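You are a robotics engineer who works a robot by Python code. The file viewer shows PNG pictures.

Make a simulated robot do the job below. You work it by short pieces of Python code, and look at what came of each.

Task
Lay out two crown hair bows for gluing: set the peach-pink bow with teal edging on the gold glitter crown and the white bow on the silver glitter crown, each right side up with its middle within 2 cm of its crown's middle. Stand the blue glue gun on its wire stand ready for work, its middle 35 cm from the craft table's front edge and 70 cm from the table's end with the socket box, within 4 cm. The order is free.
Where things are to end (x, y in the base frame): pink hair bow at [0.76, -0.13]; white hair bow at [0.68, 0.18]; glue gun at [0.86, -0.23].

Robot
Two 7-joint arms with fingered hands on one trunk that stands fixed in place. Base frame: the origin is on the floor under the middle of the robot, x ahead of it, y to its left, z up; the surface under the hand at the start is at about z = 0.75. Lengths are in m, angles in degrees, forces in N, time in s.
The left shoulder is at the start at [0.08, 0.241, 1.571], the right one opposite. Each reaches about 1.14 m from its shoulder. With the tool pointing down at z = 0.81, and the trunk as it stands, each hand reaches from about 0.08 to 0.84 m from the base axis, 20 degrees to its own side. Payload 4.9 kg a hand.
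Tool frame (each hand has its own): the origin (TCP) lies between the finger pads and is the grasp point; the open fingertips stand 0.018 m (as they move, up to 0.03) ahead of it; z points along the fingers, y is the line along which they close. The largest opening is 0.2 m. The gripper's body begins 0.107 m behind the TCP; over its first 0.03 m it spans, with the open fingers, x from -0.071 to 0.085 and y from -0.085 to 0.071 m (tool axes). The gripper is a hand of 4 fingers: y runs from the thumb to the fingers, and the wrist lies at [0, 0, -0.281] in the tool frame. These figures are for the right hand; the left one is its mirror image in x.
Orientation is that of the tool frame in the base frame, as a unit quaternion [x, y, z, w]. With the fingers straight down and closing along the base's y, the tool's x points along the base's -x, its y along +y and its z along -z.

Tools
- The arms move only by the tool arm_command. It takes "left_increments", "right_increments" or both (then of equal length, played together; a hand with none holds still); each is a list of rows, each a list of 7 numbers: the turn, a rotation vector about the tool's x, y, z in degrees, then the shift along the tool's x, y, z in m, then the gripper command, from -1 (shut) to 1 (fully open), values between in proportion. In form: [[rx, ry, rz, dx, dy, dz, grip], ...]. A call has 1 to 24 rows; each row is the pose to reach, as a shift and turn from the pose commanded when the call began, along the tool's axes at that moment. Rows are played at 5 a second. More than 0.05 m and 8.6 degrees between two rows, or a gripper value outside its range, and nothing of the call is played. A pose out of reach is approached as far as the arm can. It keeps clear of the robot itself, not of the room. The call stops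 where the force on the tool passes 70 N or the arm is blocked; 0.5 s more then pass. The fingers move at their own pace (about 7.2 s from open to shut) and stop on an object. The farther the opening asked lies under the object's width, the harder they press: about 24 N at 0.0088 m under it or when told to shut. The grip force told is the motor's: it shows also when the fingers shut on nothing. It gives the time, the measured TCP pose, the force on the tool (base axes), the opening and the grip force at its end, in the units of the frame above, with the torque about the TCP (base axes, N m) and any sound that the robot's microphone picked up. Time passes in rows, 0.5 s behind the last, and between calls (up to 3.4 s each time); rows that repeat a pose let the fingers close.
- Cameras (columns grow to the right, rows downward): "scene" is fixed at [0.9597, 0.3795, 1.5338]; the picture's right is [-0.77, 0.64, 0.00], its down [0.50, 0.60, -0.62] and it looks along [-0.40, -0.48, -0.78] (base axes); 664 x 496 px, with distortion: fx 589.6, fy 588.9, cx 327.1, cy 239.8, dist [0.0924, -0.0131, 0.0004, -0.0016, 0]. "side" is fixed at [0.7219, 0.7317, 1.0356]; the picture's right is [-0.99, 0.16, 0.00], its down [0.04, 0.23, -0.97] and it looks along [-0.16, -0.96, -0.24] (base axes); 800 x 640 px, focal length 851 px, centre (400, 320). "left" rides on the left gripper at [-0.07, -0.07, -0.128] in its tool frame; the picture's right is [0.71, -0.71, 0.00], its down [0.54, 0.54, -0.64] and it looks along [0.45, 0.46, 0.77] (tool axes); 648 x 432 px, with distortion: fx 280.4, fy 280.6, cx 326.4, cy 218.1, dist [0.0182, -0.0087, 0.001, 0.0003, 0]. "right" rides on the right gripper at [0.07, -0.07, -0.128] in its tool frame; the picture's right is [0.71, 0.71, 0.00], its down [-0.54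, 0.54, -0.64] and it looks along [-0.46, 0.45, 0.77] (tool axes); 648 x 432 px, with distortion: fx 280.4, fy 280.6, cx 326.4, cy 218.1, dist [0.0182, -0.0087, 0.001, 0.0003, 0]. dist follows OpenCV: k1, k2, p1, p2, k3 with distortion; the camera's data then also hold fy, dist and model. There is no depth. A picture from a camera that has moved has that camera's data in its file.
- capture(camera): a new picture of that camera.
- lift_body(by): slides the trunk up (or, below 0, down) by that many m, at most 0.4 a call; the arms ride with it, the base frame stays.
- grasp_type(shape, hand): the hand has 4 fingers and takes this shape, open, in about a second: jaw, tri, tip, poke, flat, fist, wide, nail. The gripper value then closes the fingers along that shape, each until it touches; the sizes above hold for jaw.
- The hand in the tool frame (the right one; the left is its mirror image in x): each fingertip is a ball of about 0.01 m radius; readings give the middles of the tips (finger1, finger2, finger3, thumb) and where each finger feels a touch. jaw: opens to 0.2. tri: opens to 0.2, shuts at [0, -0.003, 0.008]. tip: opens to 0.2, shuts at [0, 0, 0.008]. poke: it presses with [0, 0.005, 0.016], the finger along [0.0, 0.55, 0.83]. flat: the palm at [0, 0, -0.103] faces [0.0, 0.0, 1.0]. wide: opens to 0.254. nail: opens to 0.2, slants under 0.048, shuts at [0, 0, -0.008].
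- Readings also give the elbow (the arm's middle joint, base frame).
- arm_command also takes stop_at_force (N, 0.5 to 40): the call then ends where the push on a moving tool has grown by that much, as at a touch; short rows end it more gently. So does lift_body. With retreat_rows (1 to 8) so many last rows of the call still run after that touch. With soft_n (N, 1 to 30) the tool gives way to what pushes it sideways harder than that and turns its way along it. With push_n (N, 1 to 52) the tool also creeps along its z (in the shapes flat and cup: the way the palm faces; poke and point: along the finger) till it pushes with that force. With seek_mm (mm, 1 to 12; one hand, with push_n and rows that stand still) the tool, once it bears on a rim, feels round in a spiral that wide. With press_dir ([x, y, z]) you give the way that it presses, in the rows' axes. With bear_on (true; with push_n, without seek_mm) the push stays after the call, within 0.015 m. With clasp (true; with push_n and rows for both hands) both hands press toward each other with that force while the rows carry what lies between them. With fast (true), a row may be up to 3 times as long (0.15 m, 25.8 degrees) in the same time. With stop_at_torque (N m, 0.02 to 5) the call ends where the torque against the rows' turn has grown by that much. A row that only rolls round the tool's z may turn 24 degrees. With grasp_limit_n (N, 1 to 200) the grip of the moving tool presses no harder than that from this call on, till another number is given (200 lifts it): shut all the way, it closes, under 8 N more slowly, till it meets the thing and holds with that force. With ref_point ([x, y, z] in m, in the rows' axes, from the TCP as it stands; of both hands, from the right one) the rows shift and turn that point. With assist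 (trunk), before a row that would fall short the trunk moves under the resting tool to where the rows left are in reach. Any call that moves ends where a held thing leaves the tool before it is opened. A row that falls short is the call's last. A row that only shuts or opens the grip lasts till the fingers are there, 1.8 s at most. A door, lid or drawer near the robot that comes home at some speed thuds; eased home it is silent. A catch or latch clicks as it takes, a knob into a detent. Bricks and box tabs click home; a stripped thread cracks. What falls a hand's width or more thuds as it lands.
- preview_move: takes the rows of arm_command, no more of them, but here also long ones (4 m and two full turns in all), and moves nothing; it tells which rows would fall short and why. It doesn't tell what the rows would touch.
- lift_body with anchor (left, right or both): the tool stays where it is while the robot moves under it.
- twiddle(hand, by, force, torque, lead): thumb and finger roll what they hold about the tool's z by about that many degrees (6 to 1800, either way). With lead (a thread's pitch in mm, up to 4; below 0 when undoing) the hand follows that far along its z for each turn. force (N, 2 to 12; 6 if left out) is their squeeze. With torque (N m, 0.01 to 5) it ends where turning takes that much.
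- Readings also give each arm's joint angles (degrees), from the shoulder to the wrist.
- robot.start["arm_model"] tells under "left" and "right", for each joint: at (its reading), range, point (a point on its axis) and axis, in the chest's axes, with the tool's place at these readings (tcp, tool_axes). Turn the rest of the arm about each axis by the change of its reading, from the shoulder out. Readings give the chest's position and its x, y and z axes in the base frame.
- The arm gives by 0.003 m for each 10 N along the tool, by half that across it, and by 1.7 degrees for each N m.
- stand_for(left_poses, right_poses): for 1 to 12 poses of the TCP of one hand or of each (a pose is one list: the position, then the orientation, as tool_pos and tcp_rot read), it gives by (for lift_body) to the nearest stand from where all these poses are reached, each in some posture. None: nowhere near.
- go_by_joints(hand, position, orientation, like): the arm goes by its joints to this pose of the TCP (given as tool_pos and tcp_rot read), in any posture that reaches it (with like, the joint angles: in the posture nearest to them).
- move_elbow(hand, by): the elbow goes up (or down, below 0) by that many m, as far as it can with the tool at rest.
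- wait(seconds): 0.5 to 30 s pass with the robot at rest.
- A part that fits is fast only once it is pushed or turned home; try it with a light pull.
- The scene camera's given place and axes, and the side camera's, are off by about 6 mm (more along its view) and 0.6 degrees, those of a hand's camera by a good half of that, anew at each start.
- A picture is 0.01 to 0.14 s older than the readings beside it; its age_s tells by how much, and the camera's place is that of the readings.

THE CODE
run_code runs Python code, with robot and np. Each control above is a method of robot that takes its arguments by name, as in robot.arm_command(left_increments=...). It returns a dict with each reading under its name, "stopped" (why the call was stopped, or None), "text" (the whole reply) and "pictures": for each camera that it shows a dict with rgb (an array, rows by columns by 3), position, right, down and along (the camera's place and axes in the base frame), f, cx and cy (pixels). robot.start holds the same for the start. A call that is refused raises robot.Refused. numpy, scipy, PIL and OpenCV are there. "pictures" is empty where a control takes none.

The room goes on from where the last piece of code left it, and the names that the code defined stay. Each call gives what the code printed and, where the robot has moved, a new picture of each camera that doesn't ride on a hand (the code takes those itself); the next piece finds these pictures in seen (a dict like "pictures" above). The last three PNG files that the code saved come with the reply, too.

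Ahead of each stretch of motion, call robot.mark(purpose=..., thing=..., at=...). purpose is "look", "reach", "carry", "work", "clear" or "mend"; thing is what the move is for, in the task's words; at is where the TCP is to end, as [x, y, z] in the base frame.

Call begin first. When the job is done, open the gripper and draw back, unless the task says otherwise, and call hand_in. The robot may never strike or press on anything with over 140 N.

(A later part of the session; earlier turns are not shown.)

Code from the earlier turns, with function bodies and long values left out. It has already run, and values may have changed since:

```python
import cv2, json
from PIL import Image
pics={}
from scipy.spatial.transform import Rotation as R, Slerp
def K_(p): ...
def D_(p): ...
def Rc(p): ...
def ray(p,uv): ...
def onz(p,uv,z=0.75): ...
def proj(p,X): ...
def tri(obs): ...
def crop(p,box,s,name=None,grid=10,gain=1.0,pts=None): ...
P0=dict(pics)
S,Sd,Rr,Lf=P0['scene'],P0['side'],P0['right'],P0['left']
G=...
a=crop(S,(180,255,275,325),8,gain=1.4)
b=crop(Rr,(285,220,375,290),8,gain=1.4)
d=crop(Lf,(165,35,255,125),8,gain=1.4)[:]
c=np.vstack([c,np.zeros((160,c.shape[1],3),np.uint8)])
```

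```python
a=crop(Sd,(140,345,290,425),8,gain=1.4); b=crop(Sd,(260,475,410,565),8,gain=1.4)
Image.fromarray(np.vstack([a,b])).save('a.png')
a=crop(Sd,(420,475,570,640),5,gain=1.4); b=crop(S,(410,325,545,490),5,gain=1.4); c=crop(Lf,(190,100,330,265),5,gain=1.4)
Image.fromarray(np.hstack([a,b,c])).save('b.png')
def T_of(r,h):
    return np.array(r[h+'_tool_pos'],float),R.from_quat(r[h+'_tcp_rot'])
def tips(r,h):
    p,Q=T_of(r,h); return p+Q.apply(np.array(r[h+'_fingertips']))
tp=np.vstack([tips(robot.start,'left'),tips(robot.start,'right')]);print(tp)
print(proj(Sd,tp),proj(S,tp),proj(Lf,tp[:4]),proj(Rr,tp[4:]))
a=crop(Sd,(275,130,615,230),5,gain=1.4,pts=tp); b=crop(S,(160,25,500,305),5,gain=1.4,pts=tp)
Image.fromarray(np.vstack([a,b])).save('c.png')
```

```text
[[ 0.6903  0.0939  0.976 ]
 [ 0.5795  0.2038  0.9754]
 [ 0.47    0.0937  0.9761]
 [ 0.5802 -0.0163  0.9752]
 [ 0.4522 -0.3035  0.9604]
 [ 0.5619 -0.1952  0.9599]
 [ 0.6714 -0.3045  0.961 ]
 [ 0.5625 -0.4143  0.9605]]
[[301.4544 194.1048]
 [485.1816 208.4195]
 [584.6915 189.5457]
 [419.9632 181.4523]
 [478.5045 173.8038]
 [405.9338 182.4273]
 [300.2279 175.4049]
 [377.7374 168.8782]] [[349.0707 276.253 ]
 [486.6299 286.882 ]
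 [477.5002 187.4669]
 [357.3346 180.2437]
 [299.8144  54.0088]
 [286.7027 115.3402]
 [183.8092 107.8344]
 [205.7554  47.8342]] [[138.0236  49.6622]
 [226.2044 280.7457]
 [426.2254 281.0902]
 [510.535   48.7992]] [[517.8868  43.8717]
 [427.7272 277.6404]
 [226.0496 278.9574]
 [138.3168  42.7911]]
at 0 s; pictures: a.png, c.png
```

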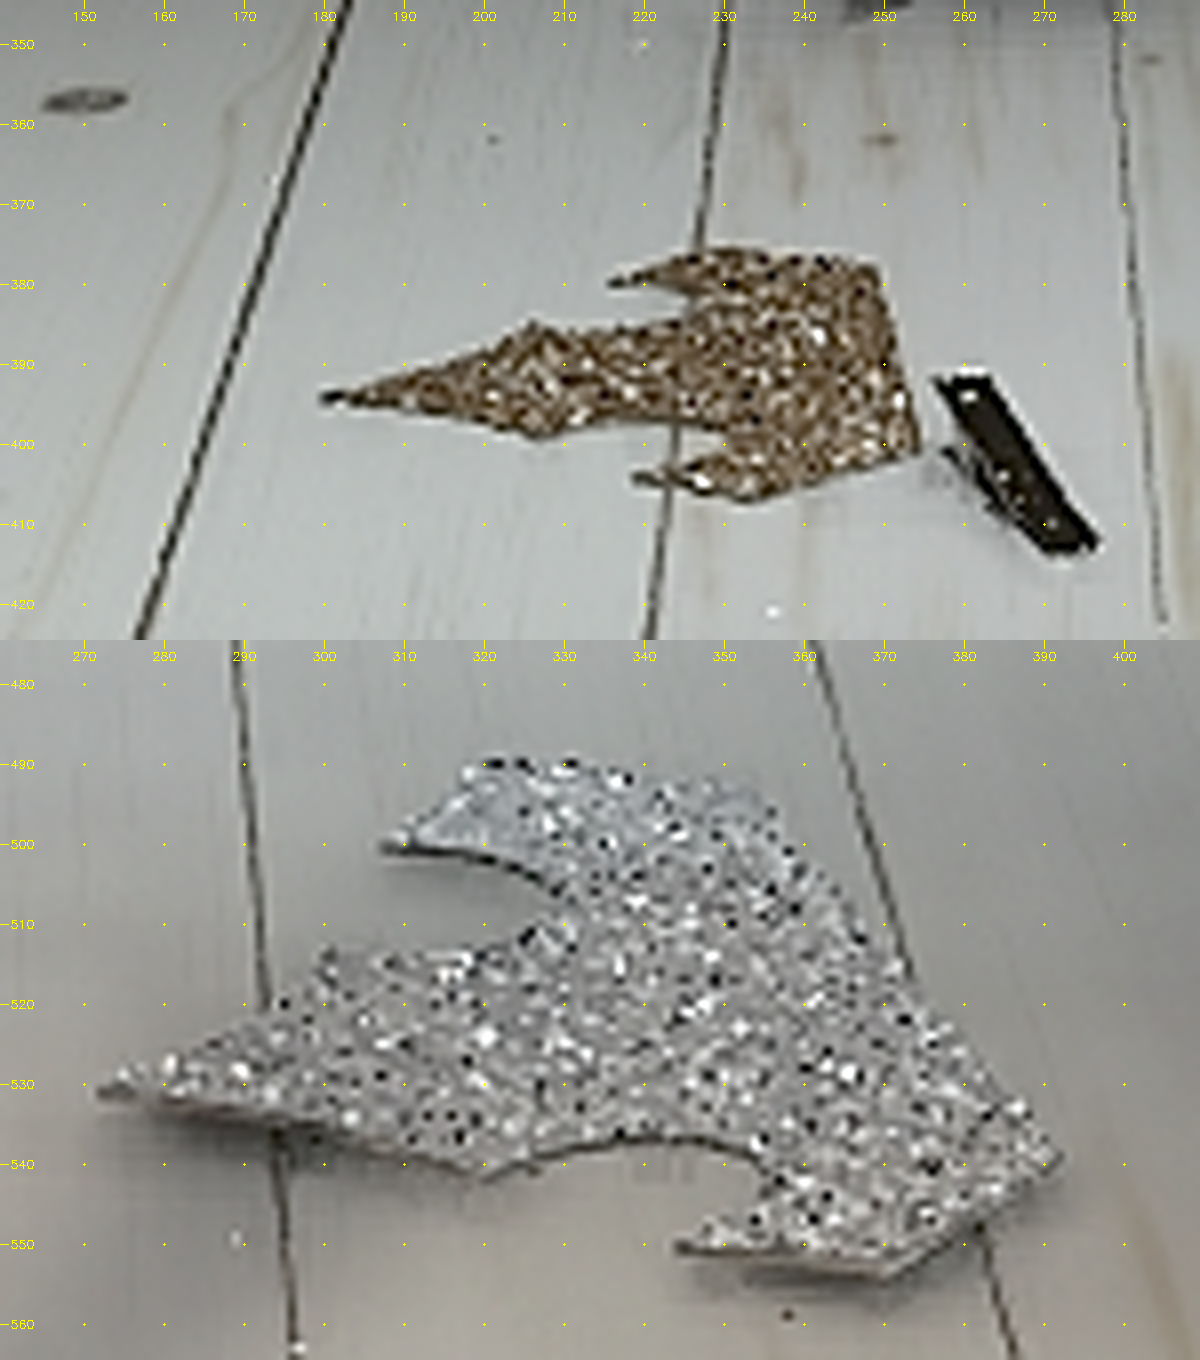

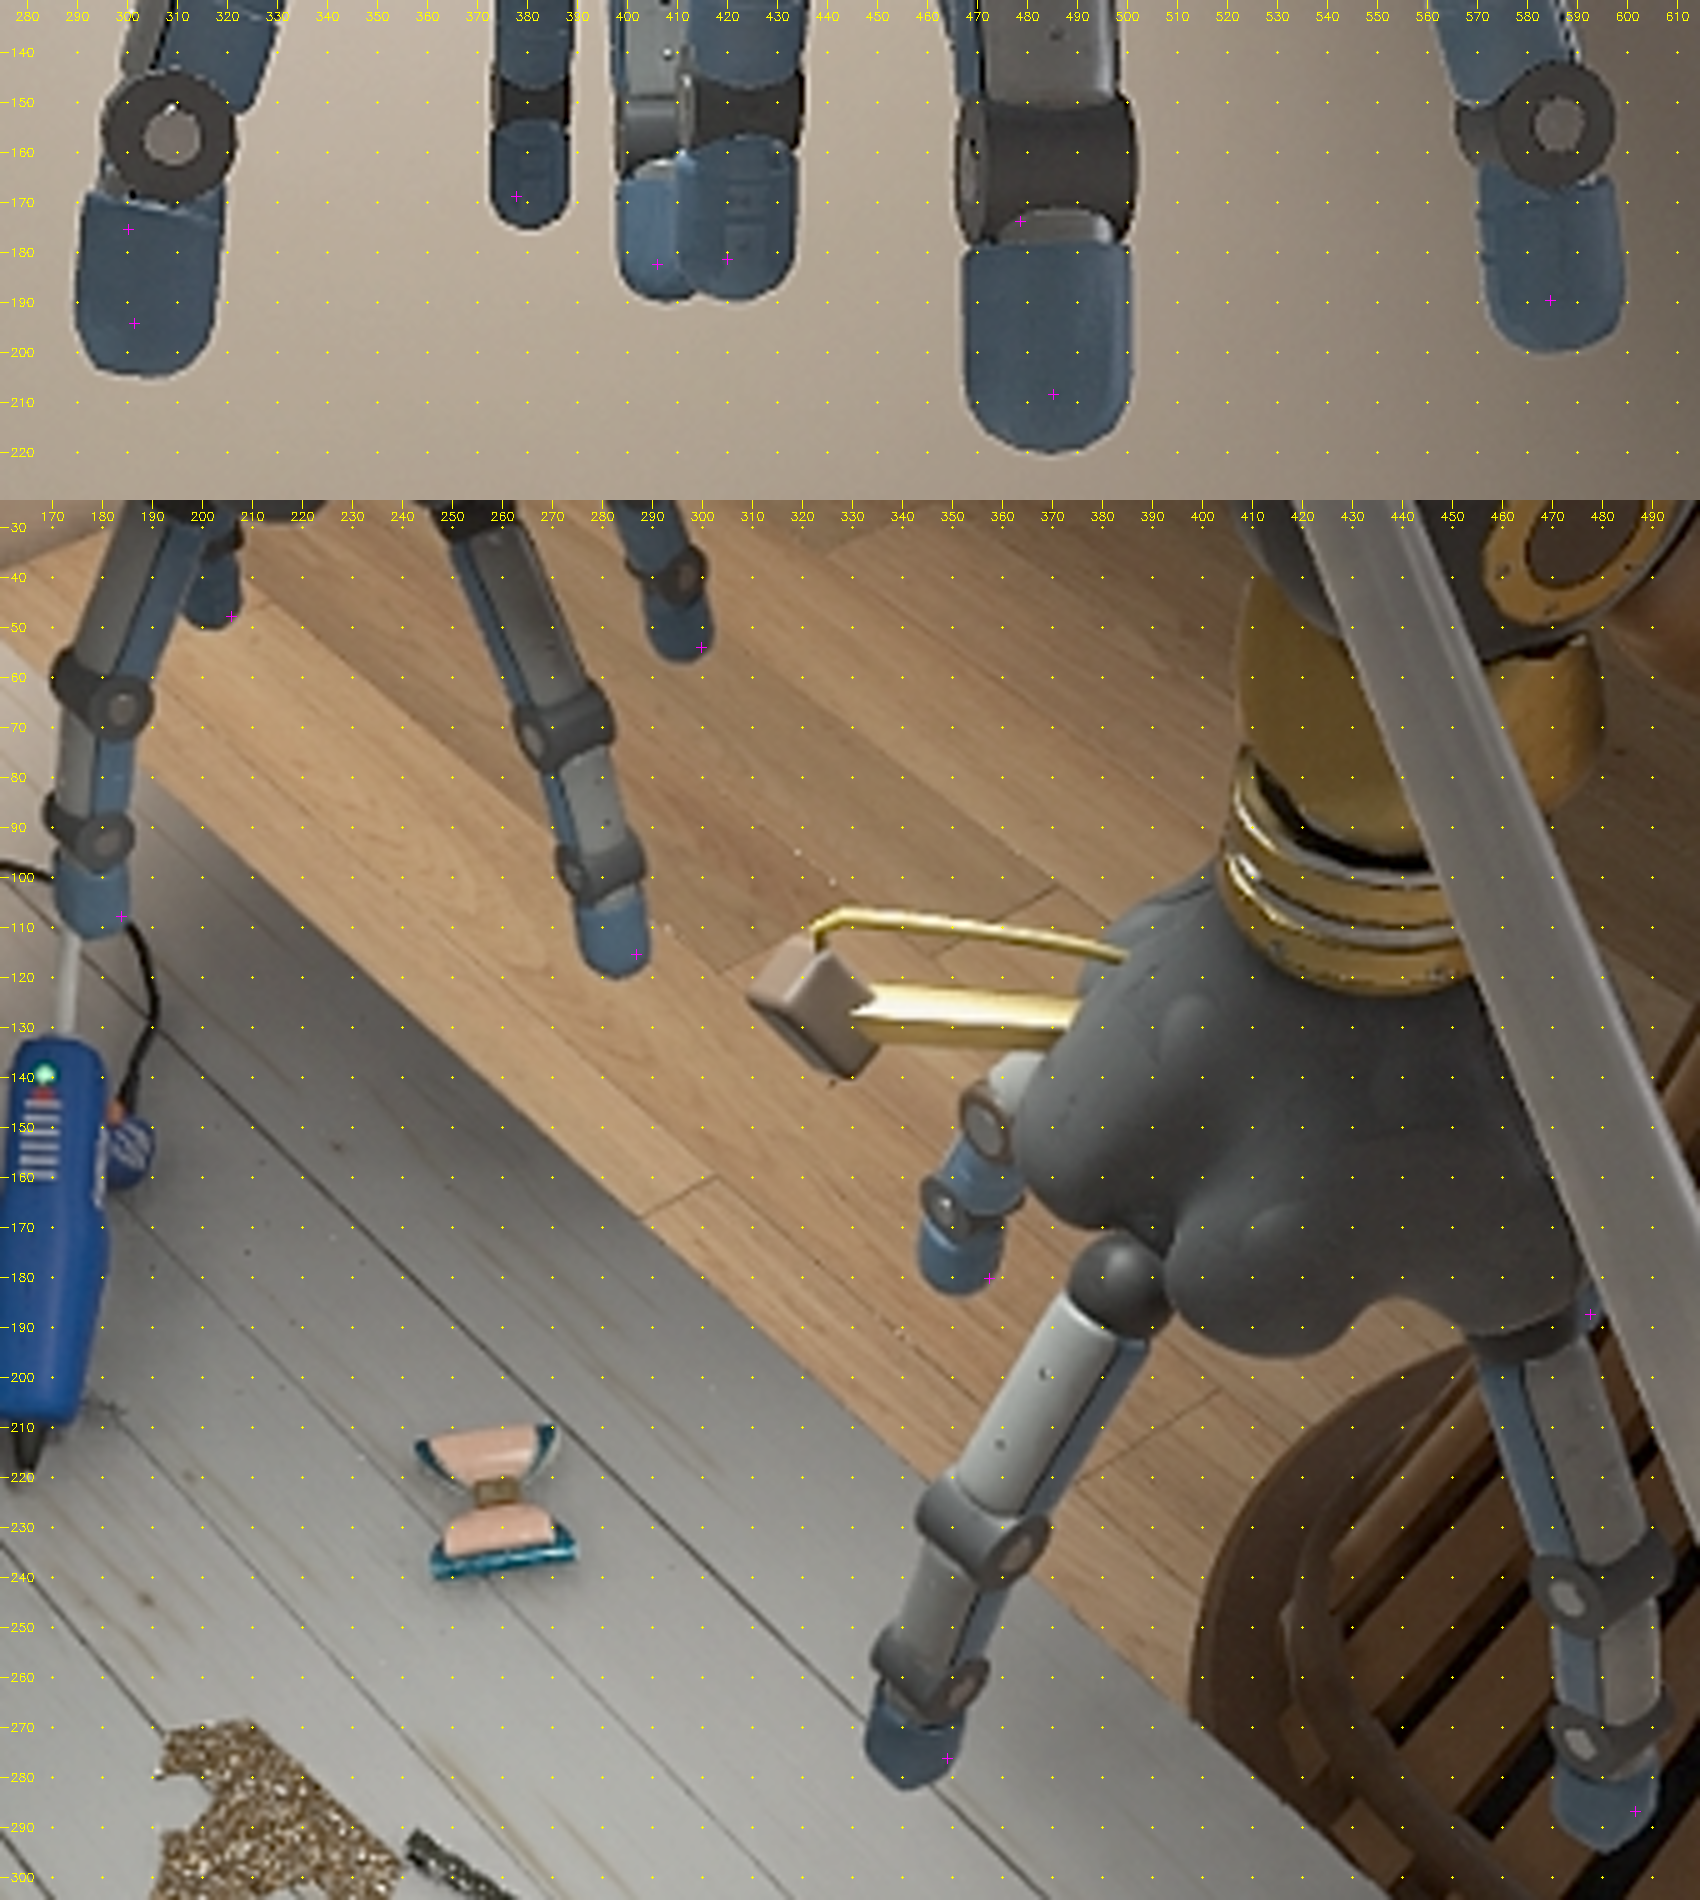

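```python
crop(Sd,(420,475,570,640),6,'a.png',gain=1.4); crop(S,(410,325,545,490),6,'b.png',gain=1.4); crop(Lf,(130,100,330,220),6,'c.png',gain=1.4)
```

```text
at 0 s; pictures: a.png, b.png, c.png
```

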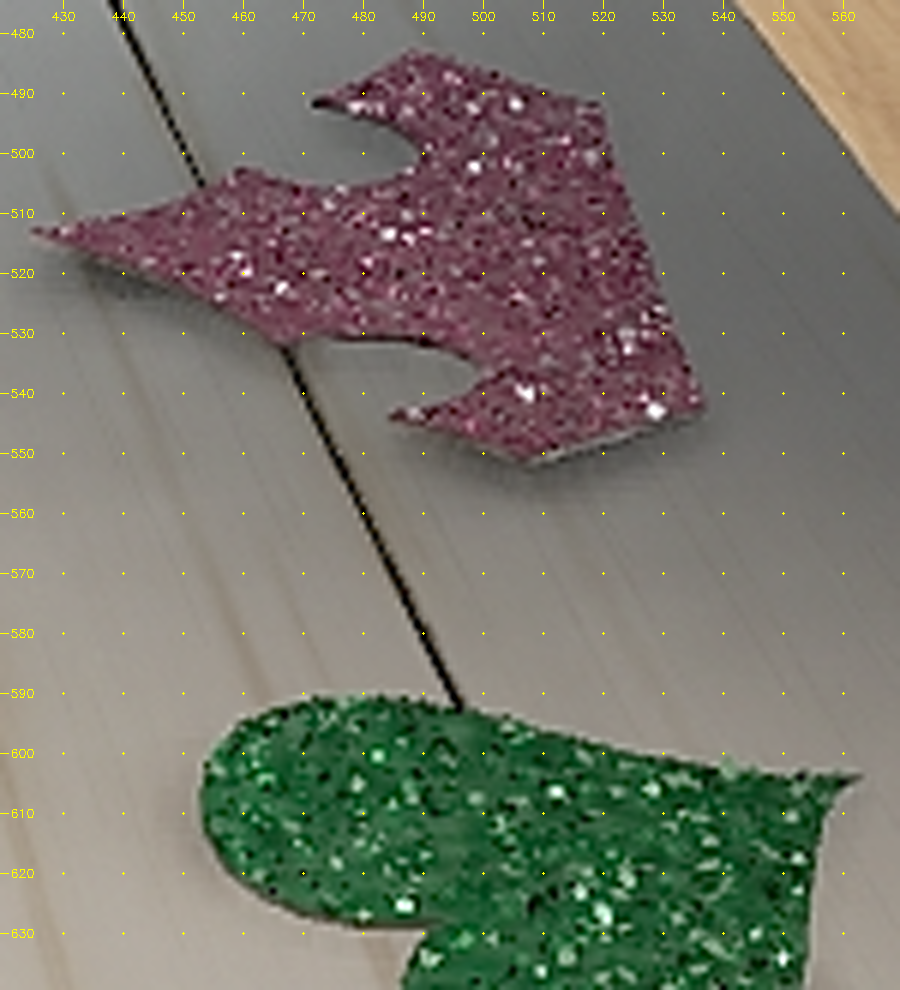

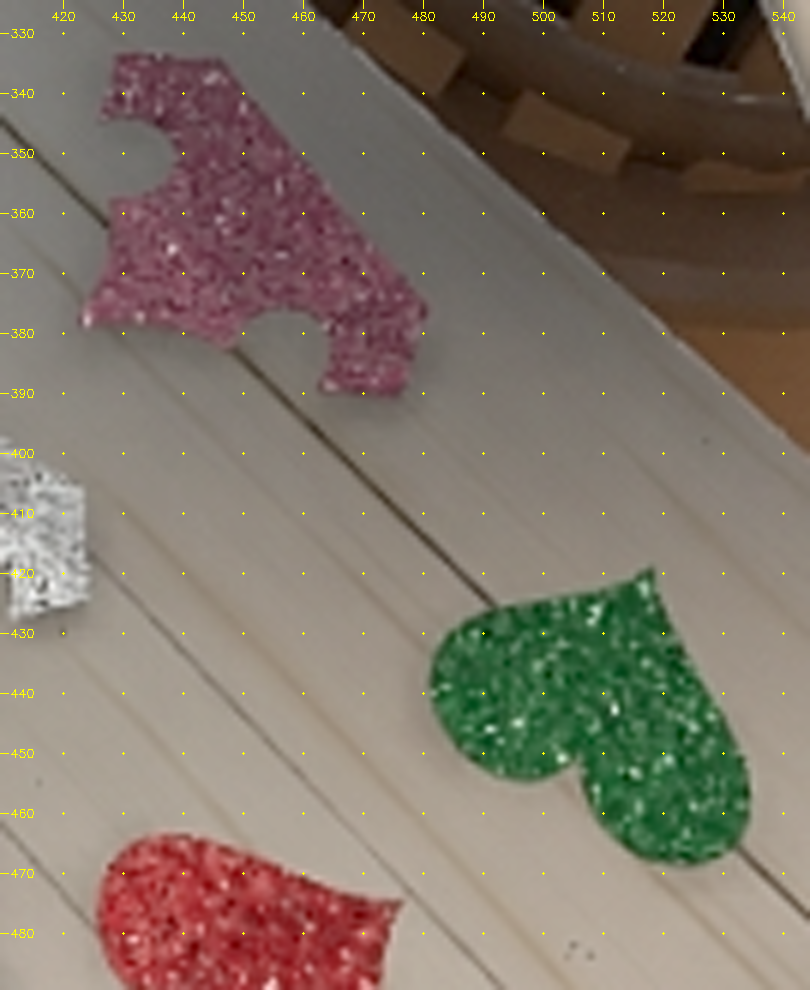

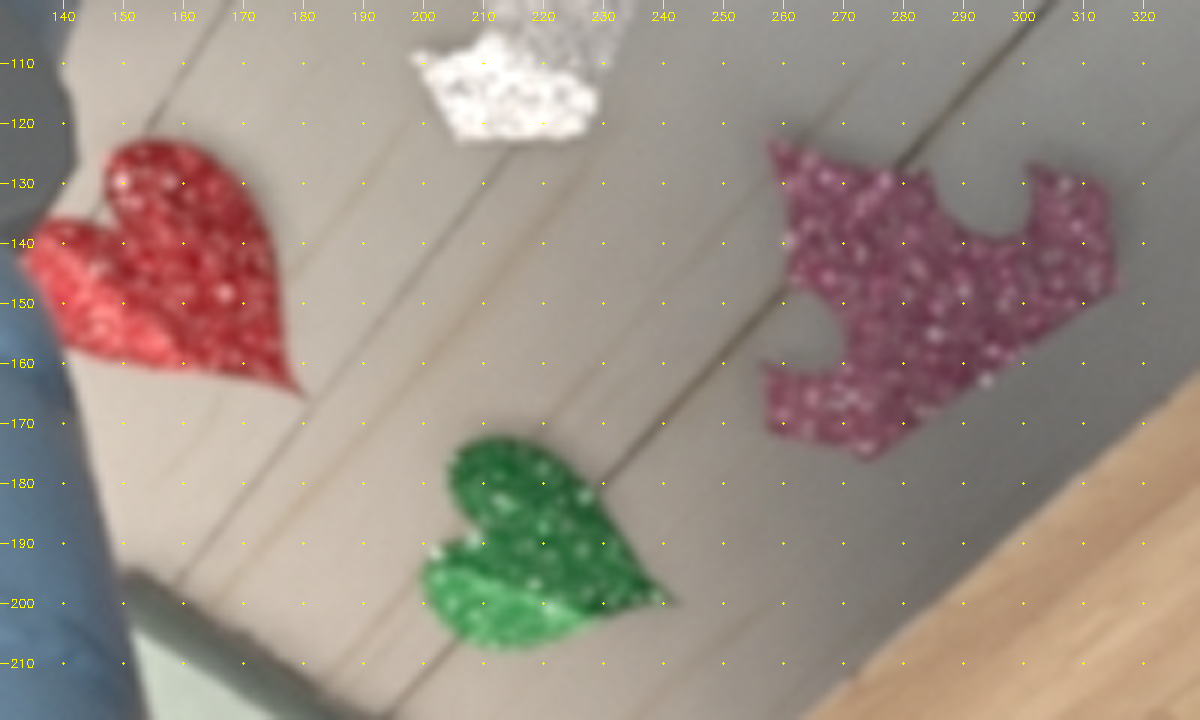

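```python
from scipy.optimize import least_squares
for c in P0: P0[c]['cam']=c
OBS=dict(G)
OBS.update({
'corner':[(S,(116,13.5)),(Sd,(373.5,257.5))],
'knot':[(S,(111.7,266.2)),(Sd,(150.2,357)),(Rr,(217.6,239))],
'g_tip':[(S,(186,310.3)),(Sd,(179.3,394.3)),(Rr,(301.7,267))],
'g_b1':[(S,(209.5,268.2)),(Sd,(249,377.5)),(Rr,(310,234.5))],
'g_b2':[(S,(240,297)),(Sd,(254.7,401)),(Rr,(344,254.5))],
'g_s1':[(S,(190.3,280.3)),(Sd,(215.5,380)),(Rr,(296,245))],
'g_s2':[(S,(222.7,312.2)),(Sd,(218.3,404)),(Rr,(332,265.5))],
's_tip':[(S,(370.5,431.3)),(Sd,(271.5,531)),(Lf,(172.3,59.3))],
's_s1':[(S,(360.5,392.8)),(Sd,(307,500.3)),(Lf,(219.5,45))],
's_s2':[(S,(411.3,427.7)),(Sd,(343.7,550.3)),(Lf,(198,108.7))],
's_b2':[(S,(423.5,405.5)),(Sd,(392.5,539)),(Lf,(227.3,121.7))],
's_c2':[(S,(424.5,424.5)),(Sd,(370.5,553.5)),(Lf,(205.5,122.7))],
'p_tip':[(S,(422.7,379)),(Sd,(424.5,513)),(Lf,(257.5,122))],
'p_b1':[(S,(446.5,334.3)),(Sd,(519.7,491.7)),(Lf,(316,148))],
'p_b2':[(S,(481,375.5)),(Sd,(537.3,542.7)),(Lf,(275,176.3))],
'p_s1':[(S,(426,344)),(Sd,(471,491.7)),(Lf,(301,126))],
'p_s2':[(S,(462.7,390)),(Sd,(484,543.7)),(Lf,(256.3,159.7))],
'gh':[(S,(518.3,419)),(Sd,(563.3,603.7)),(Lf,(243,200.3))],
'rh':[(S,(476.7,474.7)),(Lf,(180.3,166))],
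'pk_knot':[(S,(258.8,222.5)),(Sd,(351.5,359)),(Rr,(352.7,188.7))],
'pk_a':[(S,(245.3,212.3)),(Sd,(341.5,349.7)),(Rr,(334.3,179.7))],
'pk_b':[(S,(266.5,209.3)),(Sd,(371,352.3)),(Rr,(361.3,174.3))],
'pk_c':[(S,(248.3,234.5)),(Sd,(325.5,360.5)),(Rr,(342.7,207.7))],
'pk_d':[(S,(270.3,231.5)),(Sd,(356,363.5)),(Rr,(368,202.3))],
'w_knot':[(S,(220,394)),(Sd,(120,441.5)),(Rr,(342.7,309))],
})
KN=[(Sd,tp[0],(303.8,193.5)),(Sd,tp[1],(484,207)),(Sd,tp[2],(585.5,188.5)),(Sd,tp[3],(422,180)),(Sd,tp[5],(407.7,182)),(Sd,tp[7],(380.5,168.7)),
    (S,tp[0],(341.8,274.5)),(S,tp[1],(480.3,286)),(S,tp[3],(351.3,176.7)),(S,tp[4],(295.7,51)),(S,tp[5],(282.7,113.5)),(S,tp[6],(178,105.7)),(S,tp[7],(202,45))]
cams=['scene','side','left','right']
def corr(p,x):
    q=dict(p); M=Rc(p); 
    U,_,Vt=np.linalg.svd(M); M=U@Vt
    q['position']=np.array(p['position'])+M.T@x[3:6]
    M2=R.from_rotvec(x[:3]).as_matrix()@M
    q['right'],q['down'],q['along']=M2; return q
def BA(OBS,KN,flat=(),zt=0.75,zs=0.003):
    names=list(OBS); X0=np.array([tri(OBS[n])[0] for n in names])
    def res(v):
        C={c:v[6*i:6*i+6] for i,c in enumerate(cams)}; X=v[25:].reshape(-1,3); z=v[24]; out=[]; cache={}
        def cp(p):
            if id(p) not in cache: cache[id(p)]=corr(p,C[p['cam']])
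            return cache[id(p)]
        for n,x in zip(names,X):
            for p,uv in OBS[n]: out+=list((proj(cp(p),x)[0]-uv)/0.7)
            if n in flat: out.append((x[2]-z-flat[n])/0.0007)
        for p,x,uv in KN: out+=list((proj(cp(p),x)[0]-uv)/1.3)
        for c in cams:
            s=1 if c in('scene','side') else .55
            out+=list(C[c][:3]/np.radians(.45*s))+list(C[c][3:]/(np.array([.004,.004,.007])*s))
        out.append((z-zt)/zs)
        return np.array(out)
    sol=least_squares(res,np.r_[np.zeros(24),zt,X0.ravel()],loss='soft_l1',x_scale=0.005)
    v=sol.x; C={c:v[6*i:6*i+6] for i,c in enumerate(cams)}
    return C,dict(zip(names,v[25:].reshape(-1,3))),v[24],sol
FL={'corner':0,'knot':0,'g_b1':.0015,'g_b2':.0015,'foot':0.001}
CC,XX,ZT,sol=BA(OBS,KN,FL)
print(ZT,np.sqrt(np.mean(sol.fun**2)))
for c in cams: print(c,np.degrees(CC[c][:3]),CC[c][3:])
def fix(p): return corr(p,CC[p['cam']])
for n in XX: print(n,XX[n],[np.round(proj(fix(p),XX[n])[0]-uv,1).tolist() for p,uv in OBS[n]])
```

```text
0.752056596369558 0.5308915289632464
scene [ 0.2234 -0.3069  0.1889] [ 0.0029 -0.0004  0.0009]
side [-0.0142  0.297  -0.0565] [ 0.0025  0.0013 -0.0037]
left [ 0.136  -0.0307  0.3144] [-0.0015  0.0014  0.001 ]
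right [ 0.0245  0.0765 -0.2813] [-0.0022 -0.0021  0.0005]
led [ 0.6719 -0.3823  0.8393] [[0.0, -0.1], [0.0, 0.1], [-0.0, 0.0]]
nozzle [ 0.7479 -0.2938  0.7633] [[-0.1, 0.1], [0.1, -0.0]]
switch [ 0.6531 -0.3768  0.8137] [[-0.4, 0.3], [0.3, -0.1], [0.0, -0.0]]
stickend [ 0.6304 -0.4285  0.853 ] [[0.1, 0.1], [-0.1, 0.1]]
foot [ 0.7047 -0.3069  0.7537] [[1.9, 0.9], [-0.3, 0.1], [-0.4, -0.5]]
cordroot [ 0.6284 -0.4301  0.761 ] [[-1.6, -0.3], [0.5, -0.4]]
lastvent [ 0.6933 -0.3576  0.8229] [[-0.3, 0.1], [-0.0, -0.2], [0.2, -0.2]]
corner [ 0.5071 -0.9273  0.7522] [[-0.0, -0.1], [0.0, 0.3]]
knot [ 0.8599 -0.2711  0.7522] [[-0.1, -0.2], [-0.2, 0.2], [0.2, -0.2]]
g_tip [ 0.8131 -0.1228  0.7531] [[0.1, 0.2], [-0.2, -0.3], [0.2, -0.5]]
g_b1 [ 0.7427 -0.1674  0.7534] [[0.1, 0.0], [0.0, -0.1], [-0.1, 0.2]]
g_b2 [ 0.7362 -0.0904  0.753 ] [[0.1, 0.1], [-0.0, -0.7], [0.1, 0.1]]
g_s1 [ 0.7786 -0.1673  0.7523] [[0.1, 0.0], [0.0, -0.0], [-0.1, 0.0]]
g_s2 [ 0.7719 -0.0848  0.7531] [[0.0, -0.1], [-0.1, 0.0], [0.0, 0.0]]
s_tip [0.7234 0.1962 0.7562] [[-0.4, 0.4], [-0.2, -0.1], [0.5, 0.4]]
s_s1 [0.6959 0.1473 0.7534] [[0.3, -0.1], [0.8, 0.1], [-0.9, -1.1]]
s_s2 [0.6766 0.2268 0.7539] [[-0.0, 0.1], [-0.0, -0.0], [0.1, 0.1]]
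s_b2 [0.6421 0.2154 0.7532] [[-0.3, 0.3], [0.3, -0.1], [-0.1, -0.1]]
s_c2 [0.6601 0.2353 0.7548] [[0.1, 0.2], [-0.4, -0.1], [0.8, 0.3]]
p_tip [0.6148 0.1871 0.756 ] [[-0.2, -0.9], [0.0, 0.2], [-0.4, 0.1]]
p_b1 [0.536  0.1599 0.754 ] [[-0.0, -0.0], [-0.0, 0.0], [-0.0, 0.0]]
p_b2 [0.5469 0.236  0.753 ] [[0.0, 0.4], [0.0, -0.1], [0.3, -0.0]]
p_s1 [0.5716 0.1517 0.7531] [[-0.4, 0.3], [0.5, -0.1], [-0.3, -0.3]]
p_s2 [0.5832 0.2336 0.754 ] [[-0.2, -0.4], [-0.0, 0.1], [-0.2, 0.3]]
gh [0.5545 0.3082 0.7524] [[0.5, -0.5], [-0.3, 0.1], [0.1, 0.2]]
rh [0.6539 0.3208 0.7521] [[0.0, -0.0], [-0.0, -0.0]]
pk_knot [ 0.6279 -0.1901  0.7619] [[0.3, -0.4], [-0.0, 0.2], [-0.2, 0.2]]
pk_a [ 0.635  -0.2209  0.7648] [[-0.2, 0.2], [1.1, 0.1], [-0.5, 0.4]]
pk_b [ 0.6031 -0.202   0.7657] [[0.1, 0.4], [0.7, -0.1], [-0.8, 0.2]]
pk_c [ 0.6586 -0.1772  0.7655] [[0.1, -0.3], [-0.4, 0.1], [0.3, -0.1]]
pk_d [ 0.6263 -0.1586  0.7659] [[0.4, -0.3], [-0.2, 0.1], [-0.1, 0.0]]
w_knot [0.8484 0.0268 0.7622] [[-0.5, -0.6], [0.0, 0.4], [0.5, 0.9]]
at 0 s; pictures: none, as the robot has not moved
```

```python
def ortho(p,xr,yr,z,res=0.001,name=None,gain=1.3,step=0.05,pts=None):
    xs=np.arange(xr[1],xr[0],-res); ys=np.arange(yr[1],yr[0],-res)
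    Y,X=np.meshgrid(ys,xs); W=np.c_[X.ravel(),Y.ravel(),np.full(X.size,z)]
    c=(W-p['position'])@Rc(p).T; x=c[:,0]/c[:,2]; y=c[:,1]/c[:,2]; k1,k2,p1,p2,k3=D_(p); r2=x*x+y*y
    f=1+k1*r2+k2*r2*r2; xd=x*f+2*p1*x*y+p2*(r2+2*x*x); yd=y*f+p1*(r2+2*y*y)+2*p2*x*y
    u=xd*p['f']+p['cx']; v=yd*p.get('fy',p['f'])+p['cy']; u[(c[:,2]<0)|(r2>3)]=-10
    im=cv2.remap(p['rgb'],u.reshape(X.shape).astype(np.float32),v.reshape(X.shape).astype(np.float32),cv2.INTER_CUBIC)
    im=np.clip(255*(im/255.)**(1/gain),0,255).astype(np.uint8)
    px=lambda x,y:(int(round((yr[1]-y)/res)),int(round((xr[1]-x)/res)))
    gx=np.arange(np.ceil(xr[0]/step)*step,xr[1],step); gy=np.arange(np.ceil(yr[0]/step)*step,yr[1],step)
    for x in gx:
        cv2.putText(im,'%.2f'%x,(2,px(x,0)[1]+4),0,0.4,(255,255,0),1)
        for y in gy: cv2.circle(im,px(x,y),1,(255,255,0),-1)
    for y in gy: cv2.putText(im,'%.2f'%y,(px(0,y)[0]-16,12),0,0.4,(255,255,0),1)
    for q in (pts if pts is not None else []): cv2.drawMarker(im,px(q[0],q[1]),(255,0,255),cv2.MARKER_CROSS,14,1)
    if name: Image.fromarray(im).save(name)
    return im
TG=[(0.76,-0.13),(0.68,0.18),(0.86,-0.23)]
ortho(fix(S),(0.45,1.2),(-1.0,0.5),0.752,name='a.png',pts=TG)
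ortho(fix(Sd),(0.45,1.2),(-1.0,0.5),0.752,name='b.png',pts=TG)
a=ortho(fix(S),(0.57,0.69),(-0.25,-0.13),0.757,res=.0002,step=.02); b=ortho(fix(Rr),(0.57,0.69),(-0.25,-0.13),0.757,res=.0002,step=.02); c=ortho(fix(S),(0.79,0.91),(-0.035,0.085),0.757,res=.0002,step=.02)
Image.fromarray(np.hstack([a[:600,:600],b[:600,:600],c[:600,:600]])).save('c.png')
```

```text
at 0 s; pictures: a.png, b.png, c.png
```

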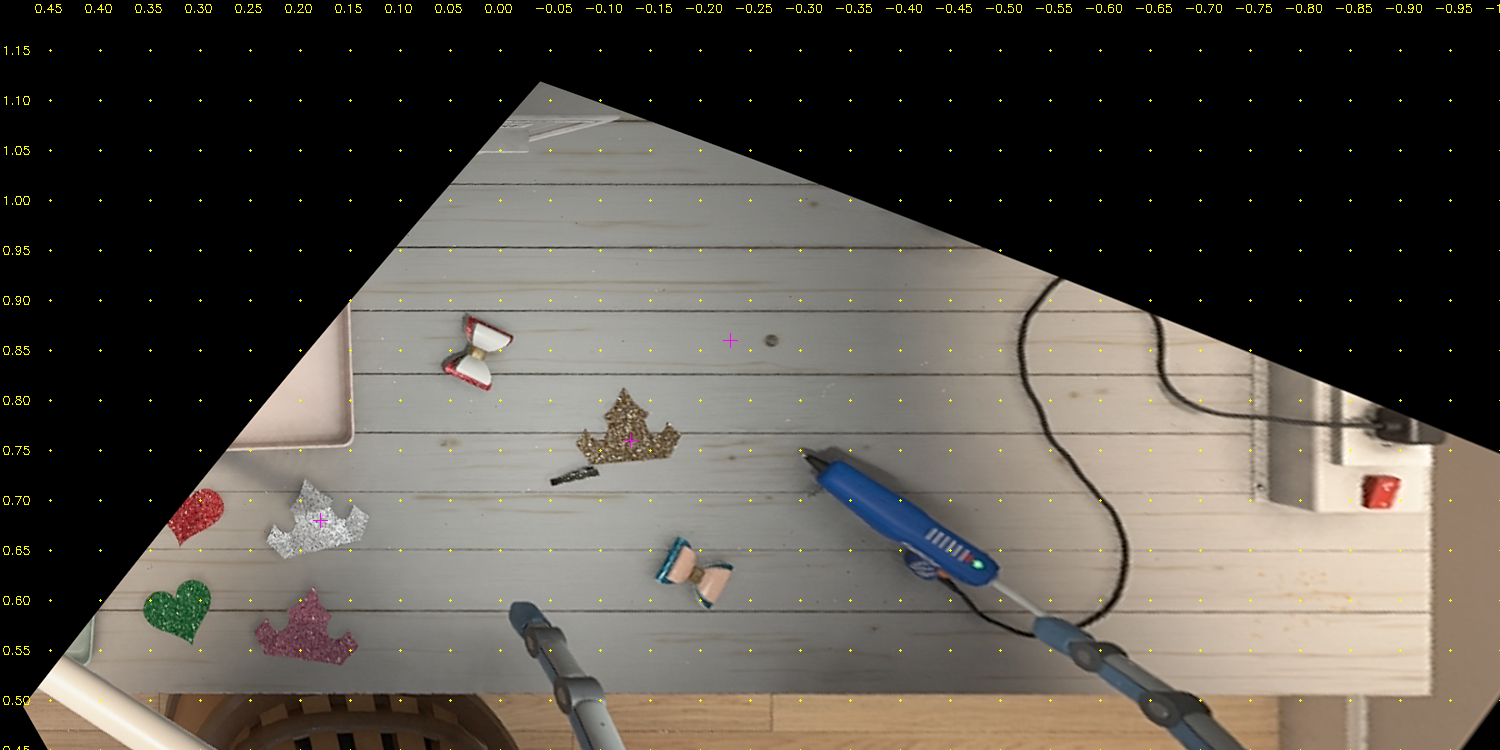

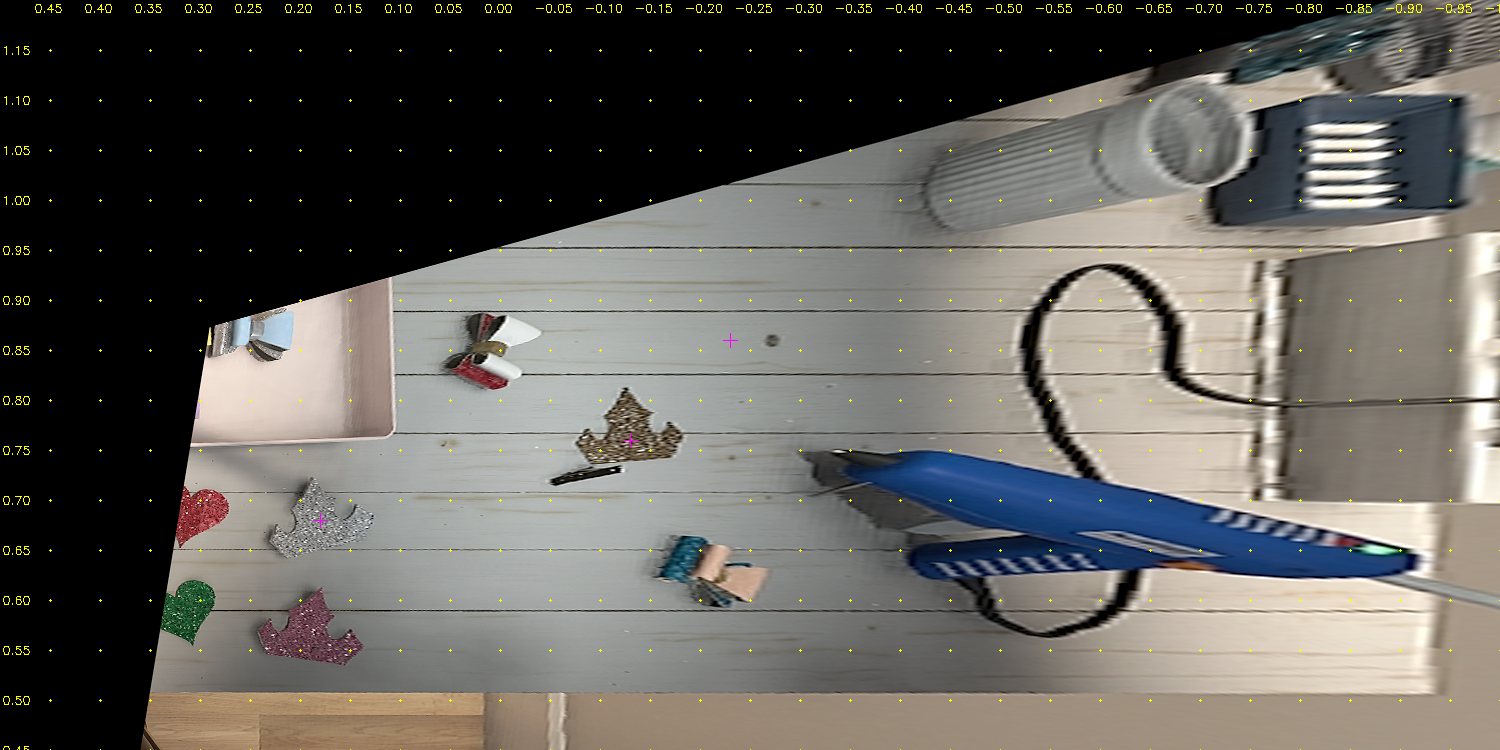

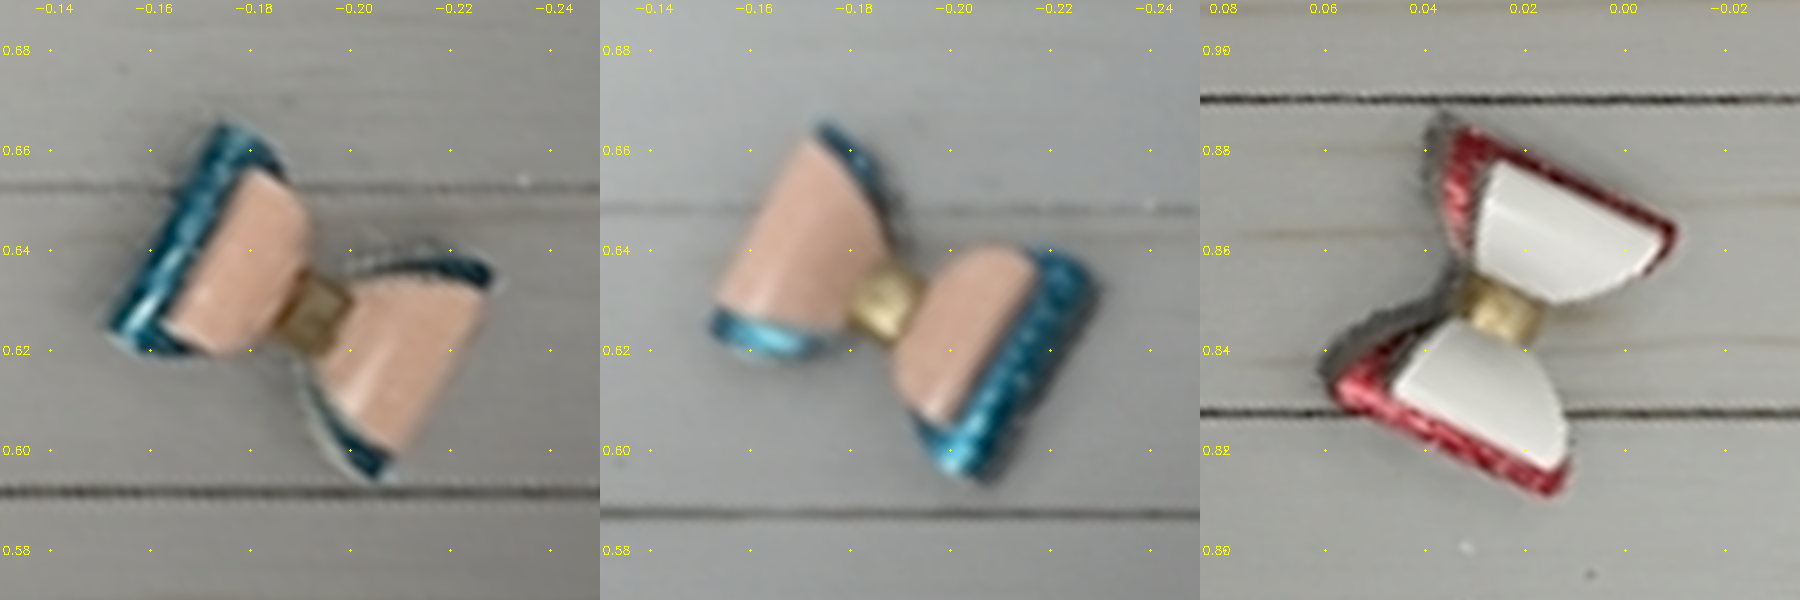

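```python
Q0=R.from_quat([0,1,0,0])
def Qy(psi): return R.from_euler('z',psi,degrees=True)*Q0
def pose(p,psi): return list(map(float,p))+list(map(float,Qy(psi).as_quat()))
print('cab',onz(fix(Rr),(299,344),.752),onz(fix(Rr),(262,360),.752),onz(fix(Rr),(385,381),.752))
print('cab top',[onz(fix(S),(6,428),z) for z in (.85,.9,.95,1.0)])
print('label',tri([(fix(Sd),(305.5,289)),(fix(S),(179.5,158)),(fix(Rr),(222,145))]))
for nm,kw in {'pink':dict(right_poses=[pose((.6295,-.19,.76),61),pose((.764,-.127,.76),95)]),
 'gun':dict(right_poses=[pose((.686,-.365,.81),49),pose((.86,-.23,.81),49)]),
 'white':dict(left_poses=[pose((.848,.0235,.755),-24.6),pose((.679,.183,.76),-77)])}.items():
    r=robot.stand_for(**kw); print(nm,r['text'])
# side profile of the gun in its own vertical plane
gn=XX['nozzle'].copy(); ga=gn[:2]-XX['stickend'][:2]; ga/=np.linalg.norm(ga); print(np.degrees(np.arctan2(ga[1],ga[0])))
gl=np.array([-ga[1],ga[0]])
for n in G: d=XX[n][:2]-gn[:2]; print(n,round(-d@ga,4),round(d@gl,4),round(XX[n][2],4))
def planeview(p,o,a,lat,sr=(-.01,.21),zr=(.745,.87),res=.0002):
    ss=np.arange(*sr,res); zs=np.arange(zr[1],zr[0],-res); Sg,Z=np.meshgrid(ss,zs); l=np.array([-a[1],a[0]])
    W=np.c_[o[0]-Sg.ravel()*a[0]+lat*l[0],o[1]-Sg.ravel()*a[1]+lat*l[1],Z.ravel()]
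    uv=proj(p,W).astype(np.float32)
    im=cv2.remap(p['rgb'],uv[:,0].reshape(Z.shape),uv[:,1].reshape(Z.shape),cv2.INTER_CUBIC)
    im=np.clip(255*(im/255.)**(1/1.5),0,255).astype(np.uint8)
    for s in np.arange(0,sr[1],.02):
        X=int((s-sr[0])/res); cv2.putText(im,'%.2f'%s,(X-15,12),0,.4,(255,255,0),1)
        for z in np.arange(.75,zr[1],.01):
            Y=int((zr[1]-z)/res); cv2.circle(im,(X,Y),1,(255,255,0),-1); cv2.putText(im,'%.2f'%z,(2,Y+4),0,.4,(255,255,0),1)
    return im
Image.fromarray(np.vstack([planeview(fix(Sd),gn,ga,0),planeview(fix(Sd),gn,ga,0.015)])).save('a.png')
crop(Rr,(230,320,440,410),6,'b.png',gain=1.4)
```

```text
cab [1.0444 0.0725 0.752 ] [1.1838 0.06   0.752 ] [1.0372 0.418  0.752 ]
cab top [array([ 1.0672, -0.0547,  0.85  ]), array([ 1.0592, -0.0229,  0.9   ]), array([1.0511, 0.009 , 0.95  ]), array([1.043 , 0.0408, 1.    ])]
label (array([ 0.6697, -0.3603,  0.8101]), [0.0001, 0.0001, 0.0001])
pink by: -0.5
gun by: -0.4
white by: -0.5
48.88862868635695
led 0.1166 -0.0009 0.8393
nozzle 0.0 0.0 0.7633
switch 0.1248 0.0168 0.8137
stickend 0.1787 -0.0 0.853
foot 0.0382 0.024 0.7537
cordroot 0.1812 0.0004 0.761
lastvent 0.0839 -0.0009 0.8229
at 0 s; pictures: scene, side, a.png, b.png
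```

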